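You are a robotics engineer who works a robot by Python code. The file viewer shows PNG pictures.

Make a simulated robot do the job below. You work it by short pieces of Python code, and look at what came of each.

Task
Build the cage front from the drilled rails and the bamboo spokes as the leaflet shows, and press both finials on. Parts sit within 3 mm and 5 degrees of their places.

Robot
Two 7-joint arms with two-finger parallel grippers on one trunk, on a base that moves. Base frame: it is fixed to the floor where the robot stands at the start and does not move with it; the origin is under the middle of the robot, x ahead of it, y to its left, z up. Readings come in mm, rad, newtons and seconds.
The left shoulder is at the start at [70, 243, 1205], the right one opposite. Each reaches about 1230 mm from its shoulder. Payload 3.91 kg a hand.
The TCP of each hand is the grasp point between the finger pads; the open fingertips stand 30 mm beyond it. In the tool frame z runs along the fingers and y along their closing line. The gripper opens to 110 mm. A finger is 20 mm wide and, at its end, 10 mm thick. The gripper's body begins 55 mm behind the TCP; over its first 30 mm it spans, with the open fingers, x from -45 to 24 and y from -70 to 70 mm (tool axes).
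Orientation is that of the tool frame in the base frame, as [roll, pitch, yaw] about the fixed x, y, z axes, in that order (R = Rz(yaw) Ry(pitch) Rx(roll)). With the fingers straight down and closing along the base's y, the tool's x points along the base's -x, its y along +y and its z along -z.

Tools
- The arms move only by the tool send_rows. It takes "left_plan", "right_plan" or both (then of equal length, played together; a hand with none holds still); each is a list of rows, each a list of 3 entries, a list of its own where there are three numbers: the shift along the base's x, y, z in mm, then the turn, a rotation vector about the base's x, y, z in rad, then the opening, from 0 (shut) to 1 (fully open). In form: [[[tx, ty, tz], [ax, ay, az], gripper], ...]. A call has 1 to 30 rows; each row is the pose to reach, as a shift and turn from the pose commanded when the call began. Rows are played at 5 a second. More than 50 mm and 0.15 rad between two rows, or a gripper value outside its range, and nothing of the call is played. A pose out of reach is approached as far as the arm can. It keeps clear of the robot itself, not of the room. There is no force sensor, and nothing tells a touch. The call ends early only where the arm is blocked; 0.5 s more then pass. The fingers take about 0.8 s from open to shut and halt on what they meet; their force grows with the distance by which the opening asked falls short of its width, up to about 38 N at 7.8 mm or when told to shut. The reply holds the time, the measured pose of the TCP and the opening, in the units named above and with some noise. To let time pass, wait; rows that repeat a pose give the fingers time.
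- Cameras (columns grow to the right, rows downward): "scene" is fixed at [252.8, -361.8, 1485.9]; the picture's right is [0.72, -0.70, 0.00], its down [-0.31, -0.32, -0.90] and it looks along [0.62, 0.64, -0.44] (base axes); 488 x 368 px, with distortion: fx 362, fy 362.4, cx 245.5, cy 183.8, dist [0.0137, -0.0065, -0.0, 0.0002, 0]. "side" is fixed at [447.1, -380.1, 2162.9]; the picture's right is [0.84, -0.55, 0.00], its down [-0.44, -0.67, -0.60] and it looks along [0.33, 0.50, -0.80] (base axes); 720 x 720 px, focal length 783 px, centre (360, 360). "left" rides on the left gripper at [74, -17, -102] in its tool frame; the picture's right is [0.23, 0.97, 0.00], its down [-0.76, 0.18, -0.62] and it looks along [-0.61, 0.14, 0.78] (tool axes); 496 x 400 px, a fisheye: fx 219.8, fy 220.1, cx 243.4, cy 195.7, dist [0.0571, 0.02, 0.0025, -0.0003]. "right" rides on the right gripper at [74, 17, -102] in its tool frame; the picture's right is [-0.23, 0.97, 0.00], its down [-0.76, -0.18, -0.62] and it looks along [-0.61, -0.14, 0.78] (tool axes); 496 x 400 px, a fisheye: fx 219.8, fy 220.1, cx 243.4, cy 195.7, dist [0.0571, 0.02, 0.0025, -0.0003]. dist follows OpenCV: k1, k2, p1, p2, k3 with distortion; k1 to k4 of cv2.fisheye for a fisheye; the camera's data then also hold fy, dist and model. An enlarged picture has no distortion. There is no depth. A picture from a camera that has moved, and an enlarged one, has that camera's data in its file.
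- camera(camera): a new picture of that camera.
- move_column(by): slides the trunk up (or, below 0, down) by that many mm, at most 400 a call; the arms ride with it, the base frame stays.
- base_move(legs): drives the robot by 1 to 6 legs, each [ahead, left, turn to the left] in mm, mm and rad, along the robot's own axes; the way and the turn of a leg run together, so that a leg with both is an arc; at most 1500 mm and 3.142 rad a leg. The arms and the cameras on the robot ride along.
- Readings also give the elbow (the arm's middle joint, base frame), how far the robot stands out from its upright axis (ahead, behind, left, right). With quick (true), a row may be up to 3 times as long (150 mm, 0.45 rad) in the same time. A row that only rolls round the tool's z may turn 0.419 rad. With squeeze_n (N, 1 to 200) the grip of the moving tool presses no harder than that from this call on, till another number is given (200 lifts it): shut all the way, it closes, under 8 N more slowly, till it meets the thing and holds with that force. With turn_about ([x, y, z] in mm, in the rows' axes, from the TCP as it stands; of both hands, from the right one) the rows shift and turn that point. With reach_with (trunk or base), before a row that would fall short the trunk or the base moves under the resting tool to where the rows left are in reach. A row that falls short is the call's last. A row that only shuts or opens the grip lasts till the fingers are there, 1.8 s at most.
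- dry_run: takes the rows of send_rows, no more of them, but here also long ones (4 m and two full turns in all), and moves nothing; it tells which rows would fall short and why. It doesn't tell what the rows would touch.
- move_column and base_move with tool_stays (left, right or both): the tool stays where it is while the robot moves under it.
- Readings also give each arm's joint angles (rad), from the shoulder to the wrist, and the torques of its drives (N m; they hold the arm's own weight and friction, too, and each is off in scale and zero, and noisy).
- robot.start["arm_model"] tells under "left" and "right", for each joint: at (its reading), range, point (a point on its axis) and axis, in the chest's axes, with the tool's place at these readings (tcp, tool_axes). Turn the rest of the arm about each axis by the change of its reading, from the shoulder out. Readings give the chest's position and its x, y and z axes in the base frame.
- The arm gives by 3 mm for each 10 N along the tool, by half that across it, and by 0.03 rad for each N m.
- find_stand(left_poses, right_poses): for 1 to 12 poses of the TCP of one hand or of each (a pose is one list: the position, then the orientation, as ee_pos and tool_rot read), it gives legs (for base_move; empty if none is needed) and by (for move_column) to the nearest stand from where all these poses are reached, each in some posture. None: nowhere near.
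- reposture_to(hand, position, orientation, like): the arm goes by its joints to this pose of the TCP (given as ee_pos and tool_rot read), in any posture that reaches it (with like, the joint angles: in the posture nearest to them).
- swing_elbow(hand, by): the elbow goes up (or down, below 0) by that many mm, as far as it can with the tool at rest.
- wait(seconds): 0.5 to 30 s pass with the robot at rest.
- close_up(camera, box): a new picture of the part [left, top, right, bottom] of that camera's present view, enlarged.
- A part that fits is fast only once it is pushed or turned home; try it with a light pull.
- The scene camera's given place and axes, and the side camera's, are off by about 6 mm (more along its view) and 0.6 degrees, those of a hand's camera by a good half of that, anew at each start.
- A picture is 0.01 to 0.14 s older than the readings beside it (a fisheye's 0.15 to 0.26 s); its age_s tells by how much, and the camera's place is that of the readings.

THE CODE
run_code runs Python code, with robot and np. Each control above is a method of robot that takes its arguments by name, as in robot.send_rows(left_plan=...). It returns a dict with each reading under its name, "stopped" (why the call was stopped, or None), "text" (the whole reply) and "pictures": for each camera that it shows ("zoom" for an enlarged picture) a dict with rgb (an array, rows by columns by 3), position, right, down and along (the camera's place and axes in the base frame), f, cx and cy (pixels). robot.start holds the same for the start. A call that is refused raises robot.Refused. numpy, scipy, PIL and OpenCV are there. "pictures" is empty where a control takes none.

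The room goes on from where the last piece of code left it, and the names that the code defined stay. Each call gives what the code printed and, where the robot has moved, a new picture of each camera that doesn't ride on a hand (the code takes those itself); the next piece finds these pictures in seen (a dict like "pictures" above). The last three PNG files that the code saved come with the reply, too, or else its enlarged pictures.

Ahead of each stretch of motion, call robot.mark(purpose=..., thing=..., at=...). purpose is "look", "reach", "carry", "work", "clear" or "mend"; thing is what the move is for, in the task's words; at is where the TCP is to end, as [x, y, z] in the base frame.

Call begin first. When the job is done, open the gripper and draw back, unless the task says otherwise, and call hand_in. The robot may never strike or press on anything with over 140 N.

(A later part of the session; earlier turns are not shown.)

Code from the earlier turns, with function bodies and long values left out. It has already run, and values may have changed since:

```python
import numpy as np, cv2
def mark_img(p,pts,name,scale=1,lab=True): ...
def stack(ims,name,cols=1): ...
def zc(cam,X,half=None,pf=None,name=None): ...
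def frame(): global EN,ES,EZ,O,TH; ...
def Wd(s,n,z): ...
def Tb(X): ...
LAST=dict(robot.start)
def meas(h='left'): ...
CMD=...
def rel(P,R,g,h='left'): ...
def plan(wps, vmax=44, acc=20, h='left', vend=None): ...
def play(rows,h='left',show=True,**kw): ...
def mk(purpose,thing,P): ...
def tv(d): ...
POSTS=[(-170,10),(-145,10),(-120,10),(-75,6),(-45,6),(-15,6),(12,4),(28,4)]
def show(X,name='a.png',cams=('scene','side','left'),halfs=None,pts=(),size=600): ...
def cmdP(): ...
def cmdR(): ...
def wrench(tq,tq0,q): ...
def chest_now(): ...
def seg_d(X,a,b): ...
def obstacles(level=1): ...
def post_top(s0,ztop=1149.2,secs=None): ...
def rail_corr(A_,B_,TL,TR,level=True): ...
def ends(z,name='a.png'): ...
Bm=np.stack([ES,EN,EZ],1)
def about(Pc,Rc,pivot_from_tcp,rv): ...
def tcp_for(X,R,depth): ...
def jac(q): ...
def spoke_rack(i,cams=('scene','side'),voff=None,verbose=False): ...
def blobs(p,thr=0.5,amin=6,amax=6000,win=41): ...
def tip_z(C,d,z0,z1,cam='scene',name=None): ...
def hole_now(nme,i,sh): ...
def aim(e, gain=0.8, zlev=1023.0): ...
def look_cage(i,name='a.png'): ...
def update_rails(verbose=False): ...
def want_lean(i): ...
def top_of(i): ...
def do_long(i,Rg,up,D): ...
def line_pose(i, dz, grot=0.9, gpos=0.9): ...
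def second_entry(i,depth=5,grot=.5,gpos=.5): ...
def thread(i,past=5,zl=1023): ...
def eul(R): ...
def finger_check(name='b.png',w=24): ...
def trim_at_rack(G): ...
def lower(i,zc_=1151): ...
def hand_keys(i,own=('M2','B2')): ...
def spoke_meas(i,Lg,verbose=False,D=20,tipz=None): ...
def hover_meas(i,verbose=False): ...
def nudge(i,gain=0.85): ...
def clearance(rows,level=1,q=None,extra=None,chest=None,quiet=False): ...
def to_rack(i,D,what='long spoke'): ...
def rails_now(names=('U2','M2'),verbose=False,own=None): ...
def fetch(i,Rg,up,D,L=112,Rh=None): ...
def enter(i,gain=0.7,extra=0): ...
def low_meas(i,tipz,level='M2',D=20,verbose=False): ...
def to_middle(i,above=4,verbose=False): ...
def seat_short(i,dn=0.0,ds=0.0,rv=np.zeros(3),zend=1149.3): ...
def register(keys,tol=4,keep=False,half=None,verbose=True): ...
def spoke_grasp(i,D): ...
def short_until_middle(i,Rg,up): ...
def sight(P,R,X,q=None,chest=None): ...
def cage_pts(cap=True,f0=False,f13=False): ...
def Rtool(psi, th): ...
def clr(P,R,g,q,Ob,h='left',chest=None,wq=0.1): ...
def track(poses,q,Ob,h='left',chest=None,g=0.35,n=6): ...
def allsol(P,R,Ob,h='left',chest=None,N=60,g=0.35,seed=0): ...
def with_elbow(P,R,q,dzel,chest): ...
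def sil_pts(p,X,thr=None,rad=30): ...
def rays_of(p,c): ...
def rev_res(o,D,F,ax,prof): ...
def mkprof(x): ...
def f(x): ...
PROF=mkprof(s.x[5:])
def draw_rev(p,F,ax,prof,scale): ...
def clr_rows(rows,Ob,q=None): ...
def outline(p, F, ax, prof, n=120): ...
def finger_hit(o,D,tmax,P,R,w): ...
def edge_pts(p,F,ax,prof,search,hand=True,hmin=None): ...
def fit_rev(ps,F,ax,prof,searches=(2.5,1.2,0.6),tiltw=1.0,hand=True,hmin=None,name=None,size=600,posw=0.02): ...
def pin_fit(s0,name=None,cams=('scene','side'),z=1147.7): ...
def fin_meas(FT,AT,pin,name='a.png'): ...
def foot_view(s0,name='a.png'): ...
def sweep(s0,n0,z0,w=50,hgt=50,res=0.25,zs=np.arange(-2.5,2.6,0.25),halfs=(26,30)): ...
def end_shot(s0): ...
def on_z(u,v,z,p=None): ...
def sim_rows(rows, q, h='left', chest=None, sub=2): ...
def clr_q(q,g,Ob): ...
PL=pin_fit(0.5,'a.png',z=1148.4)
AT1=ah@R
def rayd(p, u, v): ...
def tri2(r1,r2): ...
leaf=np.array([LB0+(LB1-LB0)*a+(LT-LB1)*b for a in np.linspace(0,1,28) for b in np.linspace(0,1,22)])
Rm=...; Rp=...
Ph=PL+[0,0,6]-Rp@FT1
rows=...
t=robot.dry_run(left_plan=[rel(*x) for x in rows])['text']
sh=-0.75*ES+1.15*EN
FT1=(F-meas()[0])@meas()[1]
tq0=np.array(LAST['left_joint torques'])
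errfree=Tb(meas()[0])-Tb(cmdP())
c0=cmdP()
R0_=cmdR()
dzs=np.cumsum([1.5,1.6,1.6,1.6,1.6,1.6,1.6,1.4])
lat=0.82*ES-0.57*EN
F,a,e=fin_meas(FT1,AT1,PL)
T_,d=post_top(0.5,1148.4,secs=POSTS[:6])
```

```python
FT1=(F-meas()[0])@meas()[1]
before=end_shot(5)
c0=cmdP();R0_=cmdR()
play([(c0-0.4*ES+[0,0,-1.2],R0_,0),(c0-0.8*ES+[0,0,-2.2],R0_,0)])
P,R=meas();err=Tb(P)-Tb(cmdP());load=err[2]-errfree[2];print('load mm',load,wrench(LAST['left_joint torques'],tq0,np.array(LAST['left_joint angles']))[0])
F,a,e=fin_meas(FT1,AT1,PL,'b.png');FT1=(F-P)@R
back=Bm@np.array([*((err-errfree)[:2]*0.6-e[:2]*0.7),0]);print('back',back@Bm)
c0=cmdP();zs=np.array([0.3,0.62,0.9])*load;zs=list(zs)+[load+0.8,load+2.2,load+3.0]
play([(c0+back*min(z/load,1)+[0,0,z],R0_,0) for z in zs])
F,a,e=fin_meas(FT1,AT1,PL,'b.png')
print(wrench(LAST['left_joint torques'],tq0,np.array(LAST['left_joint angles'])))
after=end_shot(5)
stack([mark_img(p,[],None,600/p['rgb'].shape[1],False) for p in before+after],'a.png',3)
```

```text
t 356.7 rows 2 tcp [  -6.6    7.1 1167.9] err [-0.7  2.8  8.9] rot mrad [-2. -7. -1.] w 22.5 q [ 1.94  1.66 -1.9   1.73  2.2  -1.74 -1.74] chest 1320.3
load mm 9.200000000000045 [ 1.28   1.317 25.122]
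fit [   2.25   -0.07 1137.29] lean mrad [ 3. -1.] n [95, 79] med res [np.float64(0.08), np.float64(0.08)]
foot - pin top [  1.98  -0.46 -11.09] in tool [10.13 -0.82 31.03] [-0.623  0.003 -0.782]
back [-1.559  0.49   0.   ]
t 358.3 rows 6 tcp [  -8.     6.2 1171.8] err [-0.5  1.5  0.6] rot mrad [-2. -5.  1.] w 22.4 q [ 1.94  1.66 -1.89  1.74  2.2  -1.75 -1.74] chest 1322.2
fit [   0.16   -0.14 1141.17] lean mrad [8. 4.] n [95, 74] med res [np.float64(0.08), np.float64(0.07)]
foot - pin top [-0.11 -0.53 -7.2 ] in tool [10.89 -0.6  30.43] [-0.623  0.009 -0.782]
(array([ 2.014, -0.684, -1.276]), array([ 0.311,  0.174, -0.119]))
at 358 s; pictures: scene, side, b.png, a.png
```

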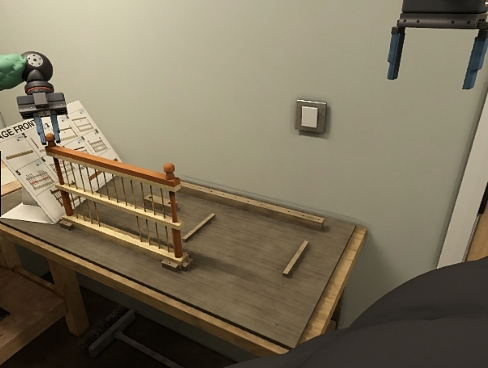

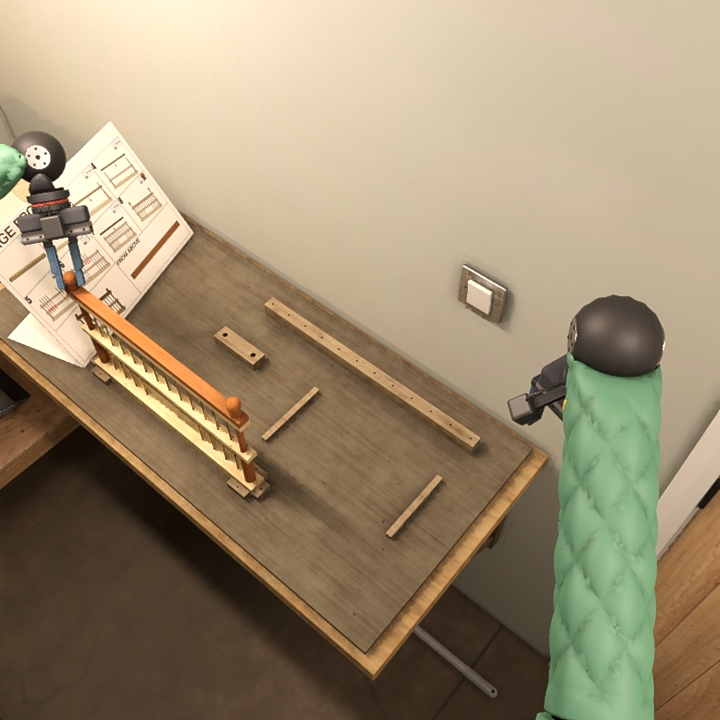

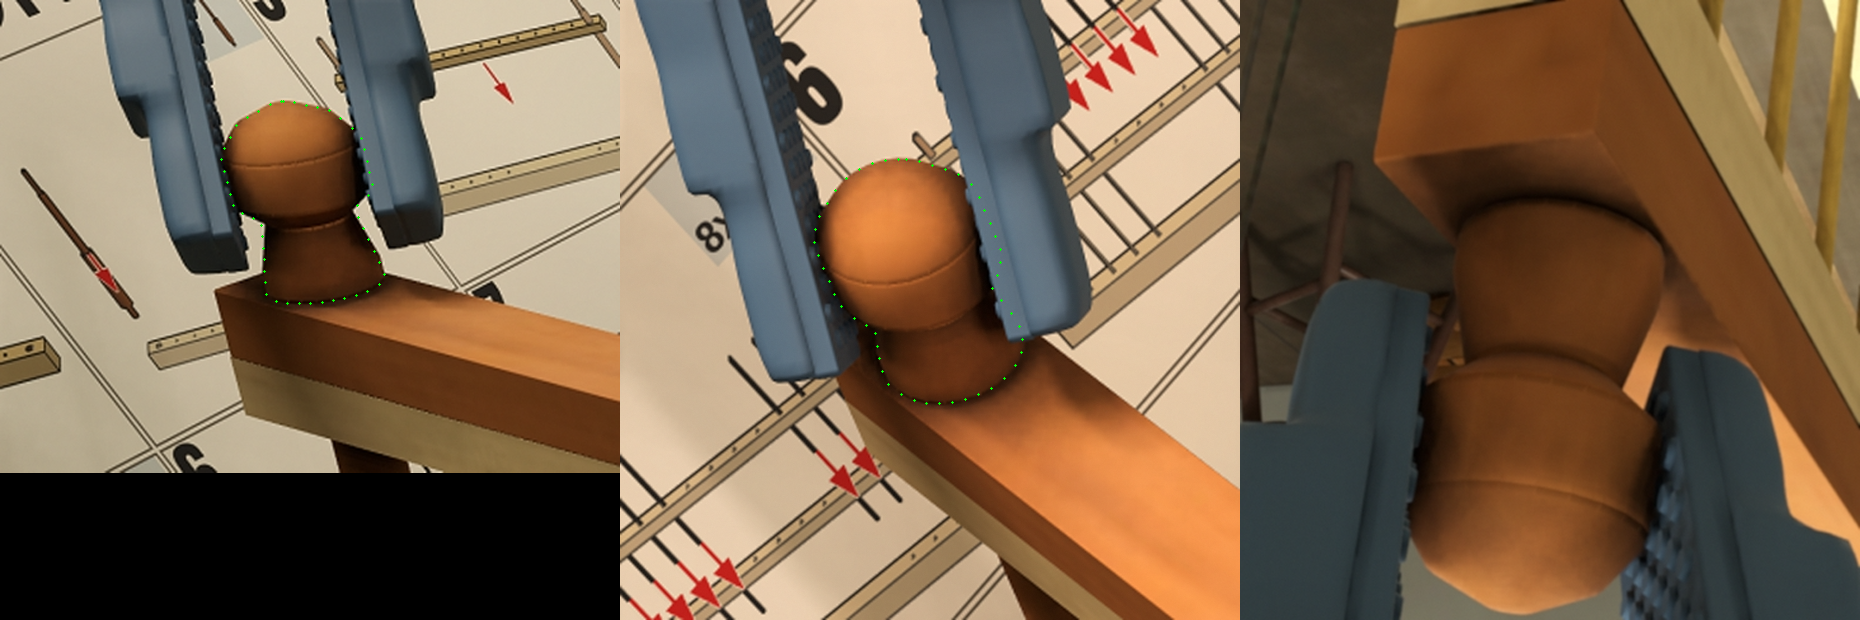

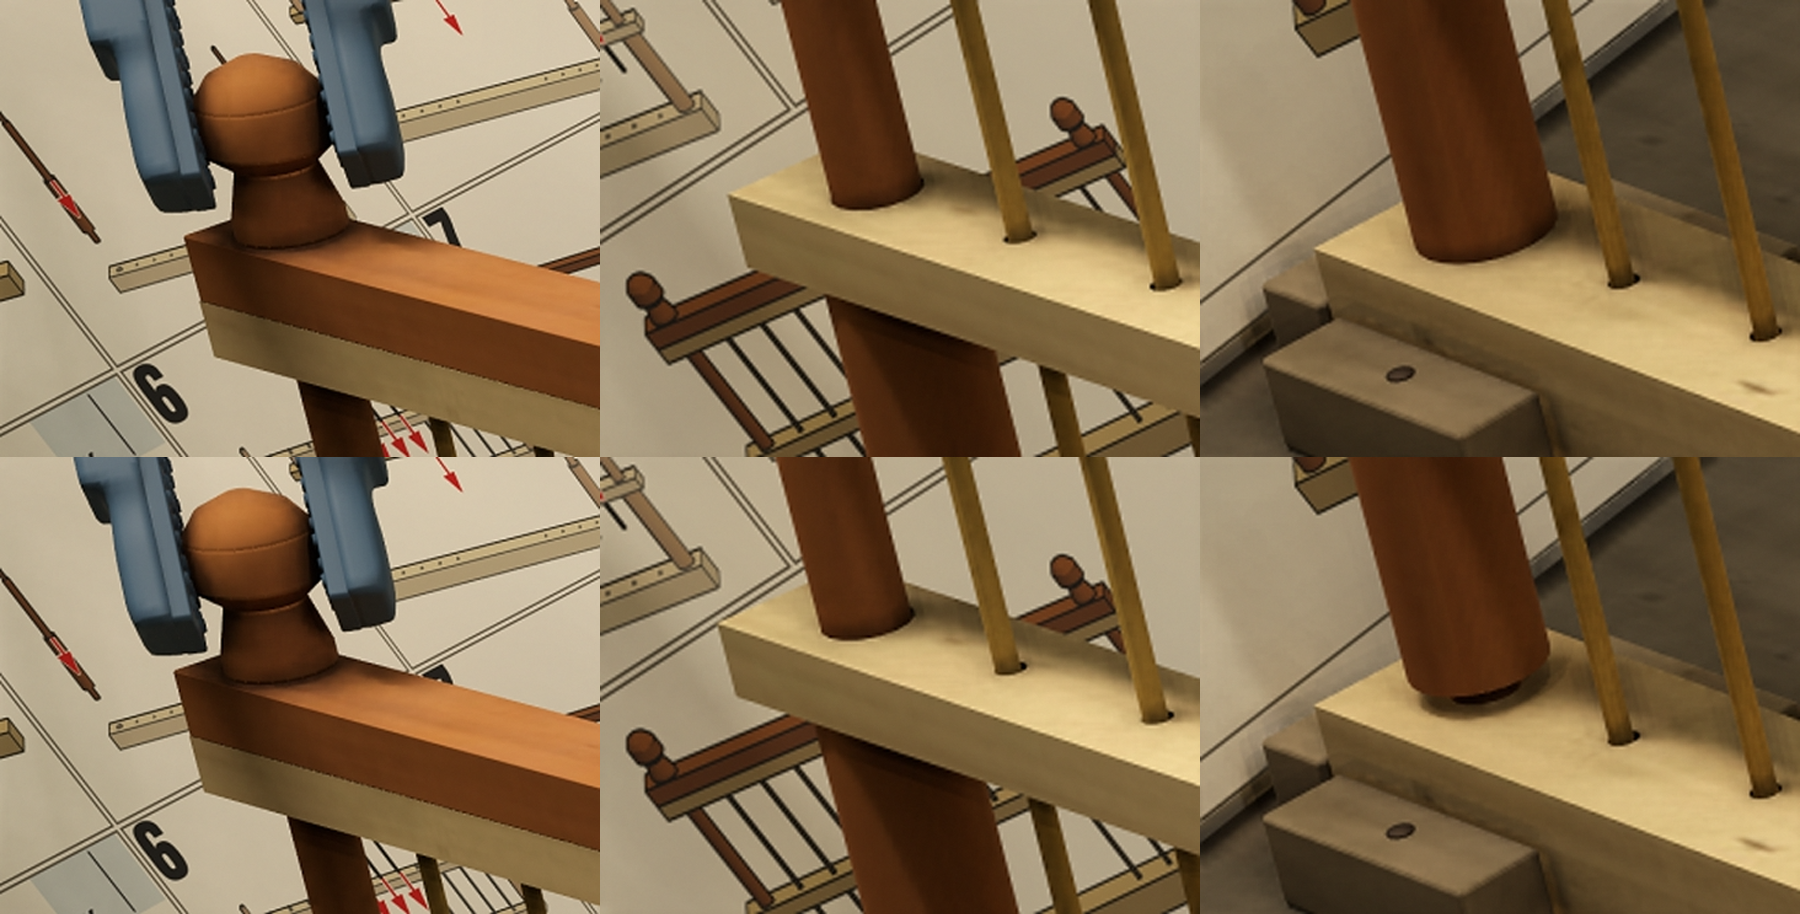

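```python
FT1=(F-meas()[0])@meas()[1]
c0=cmdP();R0_=cmdR();dzs=np.cumsum([1.4,1.6,1.6,1.2,0.8])
play([(c0+(0.2*ES+0.2*EN)*min(z/3,1)+[0,0,-z],R0_,0) for z in dzs])
F,a,e=fin_meas(FT1,AT1,PL,'b.png')
print(wrench(LAST['left_joint torques'],tq0,np.array(LAST['left_joint angles'])))
after=end_shot(5)
stack([mark_img(p,[],None,600/p['rgb'].shape[1],False) for p in after+end_shot(405)],'a.png',3)
c0=cmdP();Rc=cmdR();qn=np.array(LAST['left_joint angles'])
rows0=[(c0+[0,0,2.2],Rc,0),(c0+[0,0,2.2],Rc,46/110)]
sv=CMD['left'];CMD['left']=list(rows0[-1])
Rend=Rtool(150,20)
rowsE=plan([(c0-Rc[:,2]*45+[0,0,15],Rc,50/110,20,22),(c0-Rc[:,2]*50+[0,0,95],Rend,0.8,0,30)],acc=12)
CMD['left']=sv
Ob3=np.vstack([cage_pts(f0=True,f13=True),leaf])
Q=sim_rows(rowsE,qn);OO=np.array([clr_q(q,r[2],Ob3)[0] for q,r in zip(Q,rowsE)])
print(np.c_[np.array([Tb(r[0]) for r in rowsE]).round(0),OO[:,:4].round(0),np.array(Q)[:,5].round(2)])
print(robot.dry_run(left_plan=[rel(*x) for x in rowsE])['text'])
```

```text
t 359.6 rows 5 tcp [  -8.1    6.7 1166.9] err [-0.8  1.7  2.3] rot mrad [-3. -7.  1.] w 22.4 q [ 1.93  1.66 -1.89  1.73  2.2  -1.74 -1.74] chest 1320.8
fit [   0.65    0.17 1137.32] lean mrad [-1.  6.] n [94, 73] med res [np.float64(0.08), np.float64(0.08)]
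foot - pin top [  0.38  -0.22 -11.06] in tool [ 9.88 -0.38 29.93] [-0.619  0.005 -0.786]
(array([1.168, 2.017, 7.206]), array([-0.353,  0.12 , -0.363]))
[[ -11.      7.   1174.    113.     55.     66.      0.     -1.77]
 [ -18.     12.   1189.    123.     73.     69.      0.     -1.8 ]
 [ -26.     18.   1207.    135.     93.     75.     17.     -1.83]
 [ -30.     21.   1226.    149.    111.     91.     35.     -1.86]
 [ -31.     22.   1248.    168.    131.    119.     56.     -1.87]
 [ -32.     22.   1269.    186.    151.    147.     76.     -1.89]
 [ -32.     22.   1285.    198.    167.    169.     91.     -1.91]
 [ -32.     23.   1295.    205.    177.    184.    101.     -1.92]
 [ -32.     23.   1299.    208.    181.    190.    105.     -1.93]]
every row is in reach
at 360 s; pictures: scene, side, b.png, a.png
```

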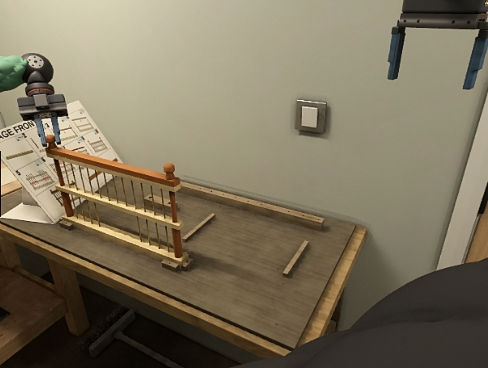

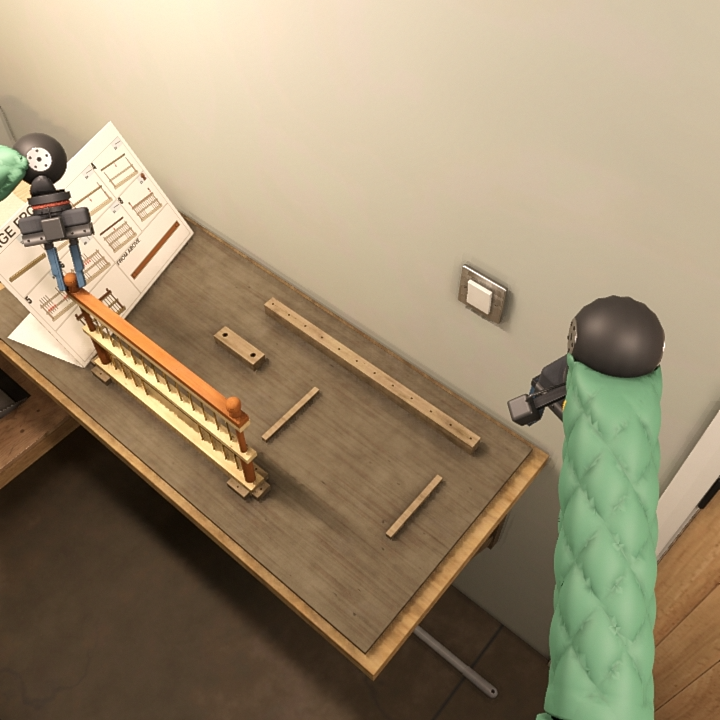

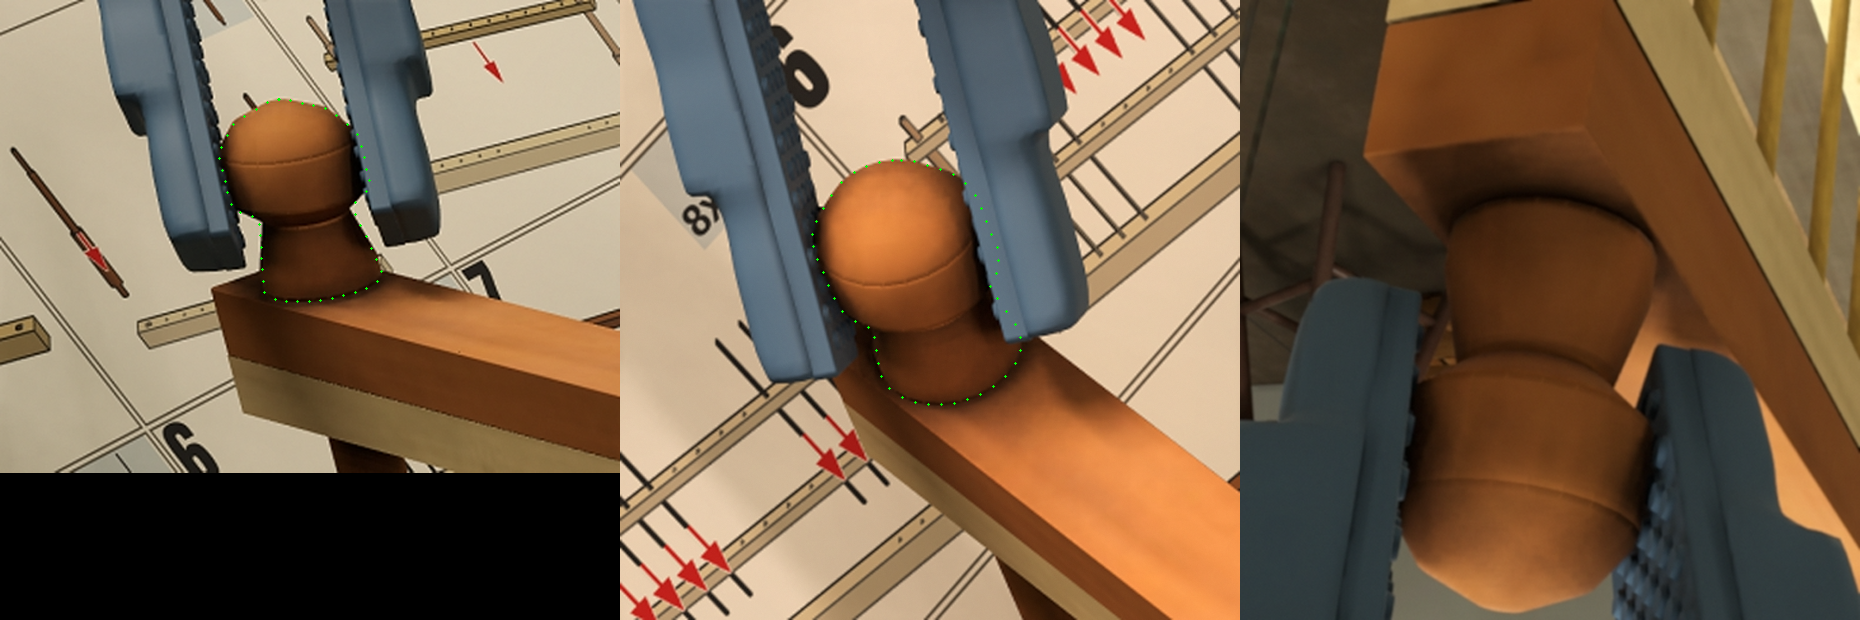

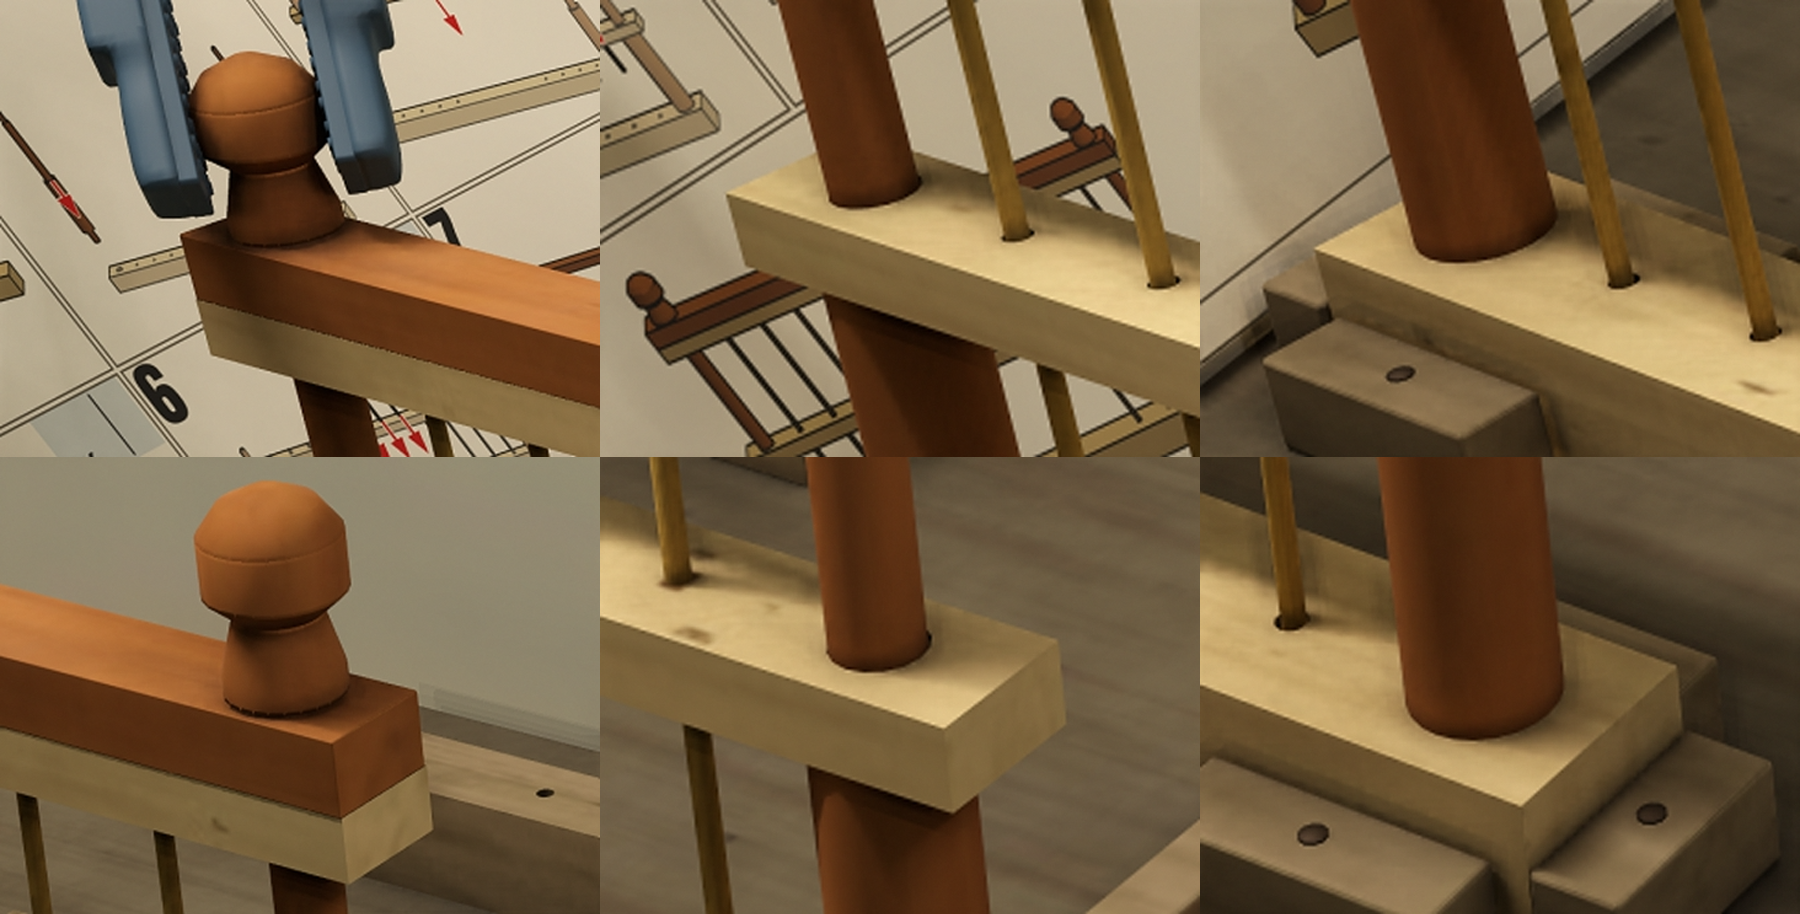

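```python
rowsE=[(P_,R_,min(1,g+ (k/(len(rowsE)-1))**2*0.2)) for k,(P_,R_,g) in enumerate(rowsE)]
mk('clear','finial',rowsE[-1][0]);play(rows0);play(rowsE)
for s0 in (0.5,402.3):
    T_,d=post_top(s0,1148.4,secs=POSTS[:6]);print('post',Tb(T_).round(2),tv(d).round(1))
    X=Wd(s0,0,1137.2);ps=[zc(cam,X+[0,0,16],h) for cam,h in (('scene',18),('side',22))]
    fit_rev(ps,X,EZ,PROF,searches=(2,1,0.5),tiltw=5,hand=False)
for s_ in (60,200,340): print('cap top',s_,sweep(s_,0,1136,w=40,hgt=15))
ims=[]
for s_ in (70,200,330):
    for z in (1085,965):
        p=zc('scene',Wd(s_,0,z),34);ims.append(mark_img(p,[],None,640/p['rgb'].shape[1],False))
stack([ims[i] for i in (0,2,4,1,3,5)],'a.png',3)
show(Wd(201,0,1040),'b.png',halfs={'scene':92,'side':140},cams=('scene','side'),size=850);
```

```text
t 360.5 rows 2 tcp [  -7.7    6.2 1166.6] err [-0.4  1.3 -0.2] rot mrad [-3. -8.  2.] w 46.1 q [ 1.93  1.66 -1.89  1.74  2.2  -1.74 -1.74] chest 1320.7
t 362.7 rows 9 tcp [ -32.6   22.5 1300.3] err [-0.2 -0.2  1.3] rot mrad [ 0. -2.  0.] w 110.0 q [ 2.01  1.64 -1.66  1.75  1.97 -1.92 -1.56] chest 1320.7
post [   0.6     0.34 1148.4 ] [ 2.8 -1.6]
fit [   0.35    0.48 1137.32] lean mrad [-2.  2.] n [127, 124] med res [np.float64(0.11), np.float64(0.07)]
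post [ 402.1     0.18 1148.4 ] [-1.5  0.7]
fit [ 401.89    0.2  1137.43] lean mrad [ 7. -8.] n [126, 114] med res [np.float64(0.07), np.float64(0.05)]
cap top 60 (np.float64(1136.5), np.float32(0.99))
cap top 200 (np.float64(1136.5), np.float32(0.97))
cap top 340 (np.float64(1136.5), np.float32(0.99))
at 363 s; pictures: scene, side, a.png, b.png
```

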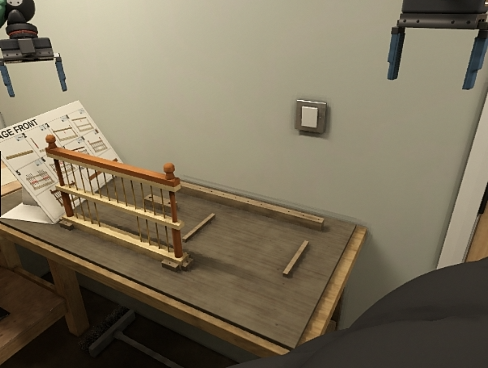

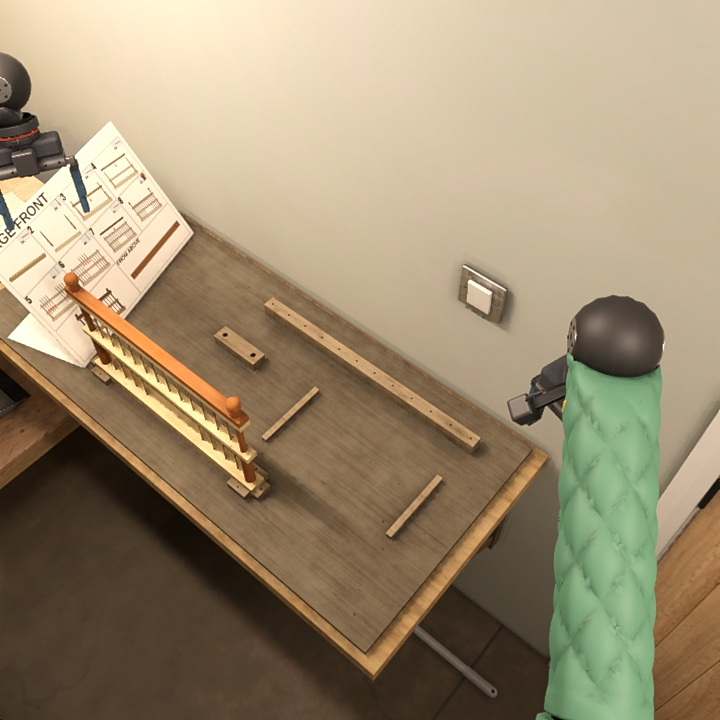

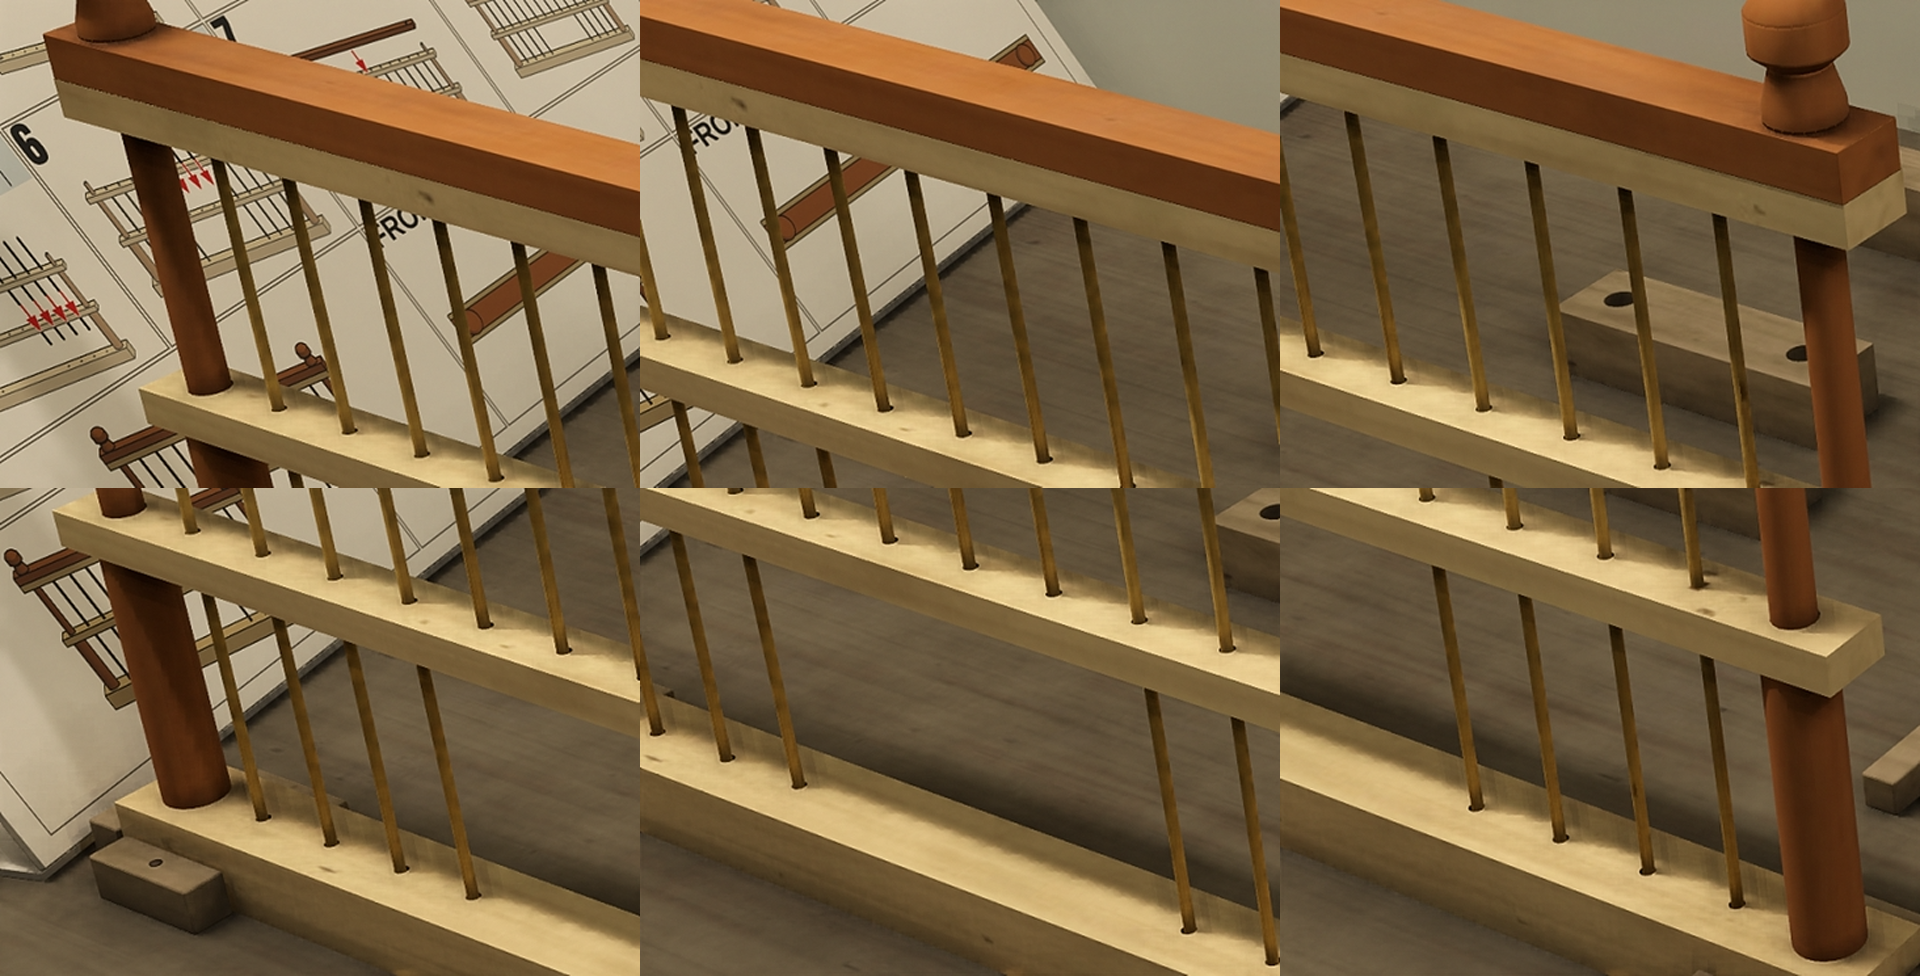

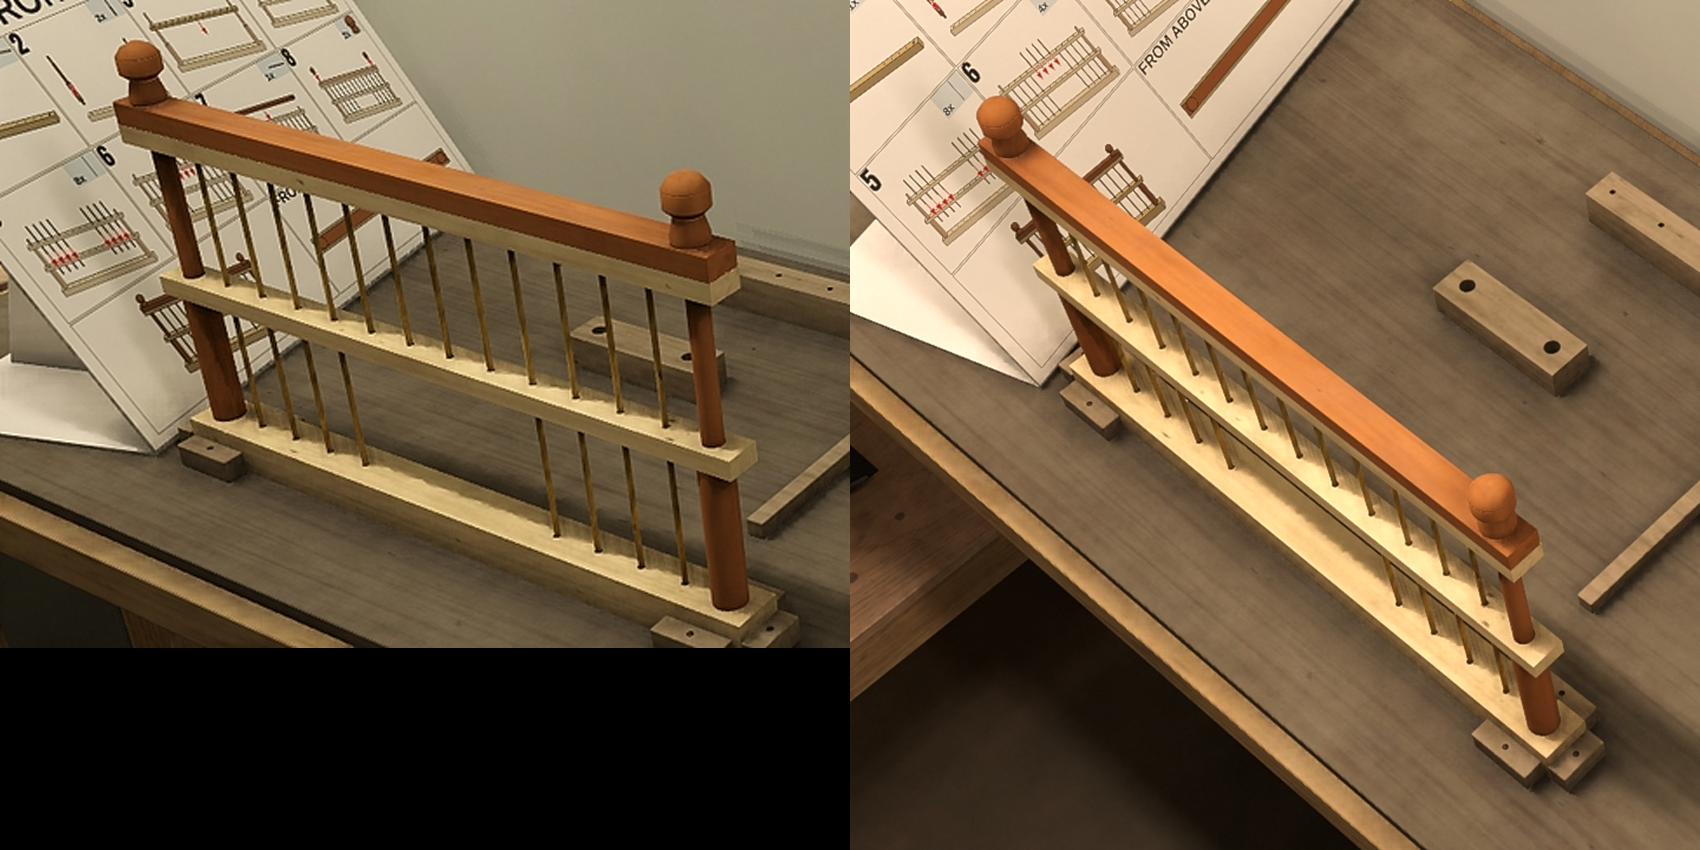

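Request:
hand_in()

```text
Handed in.
```

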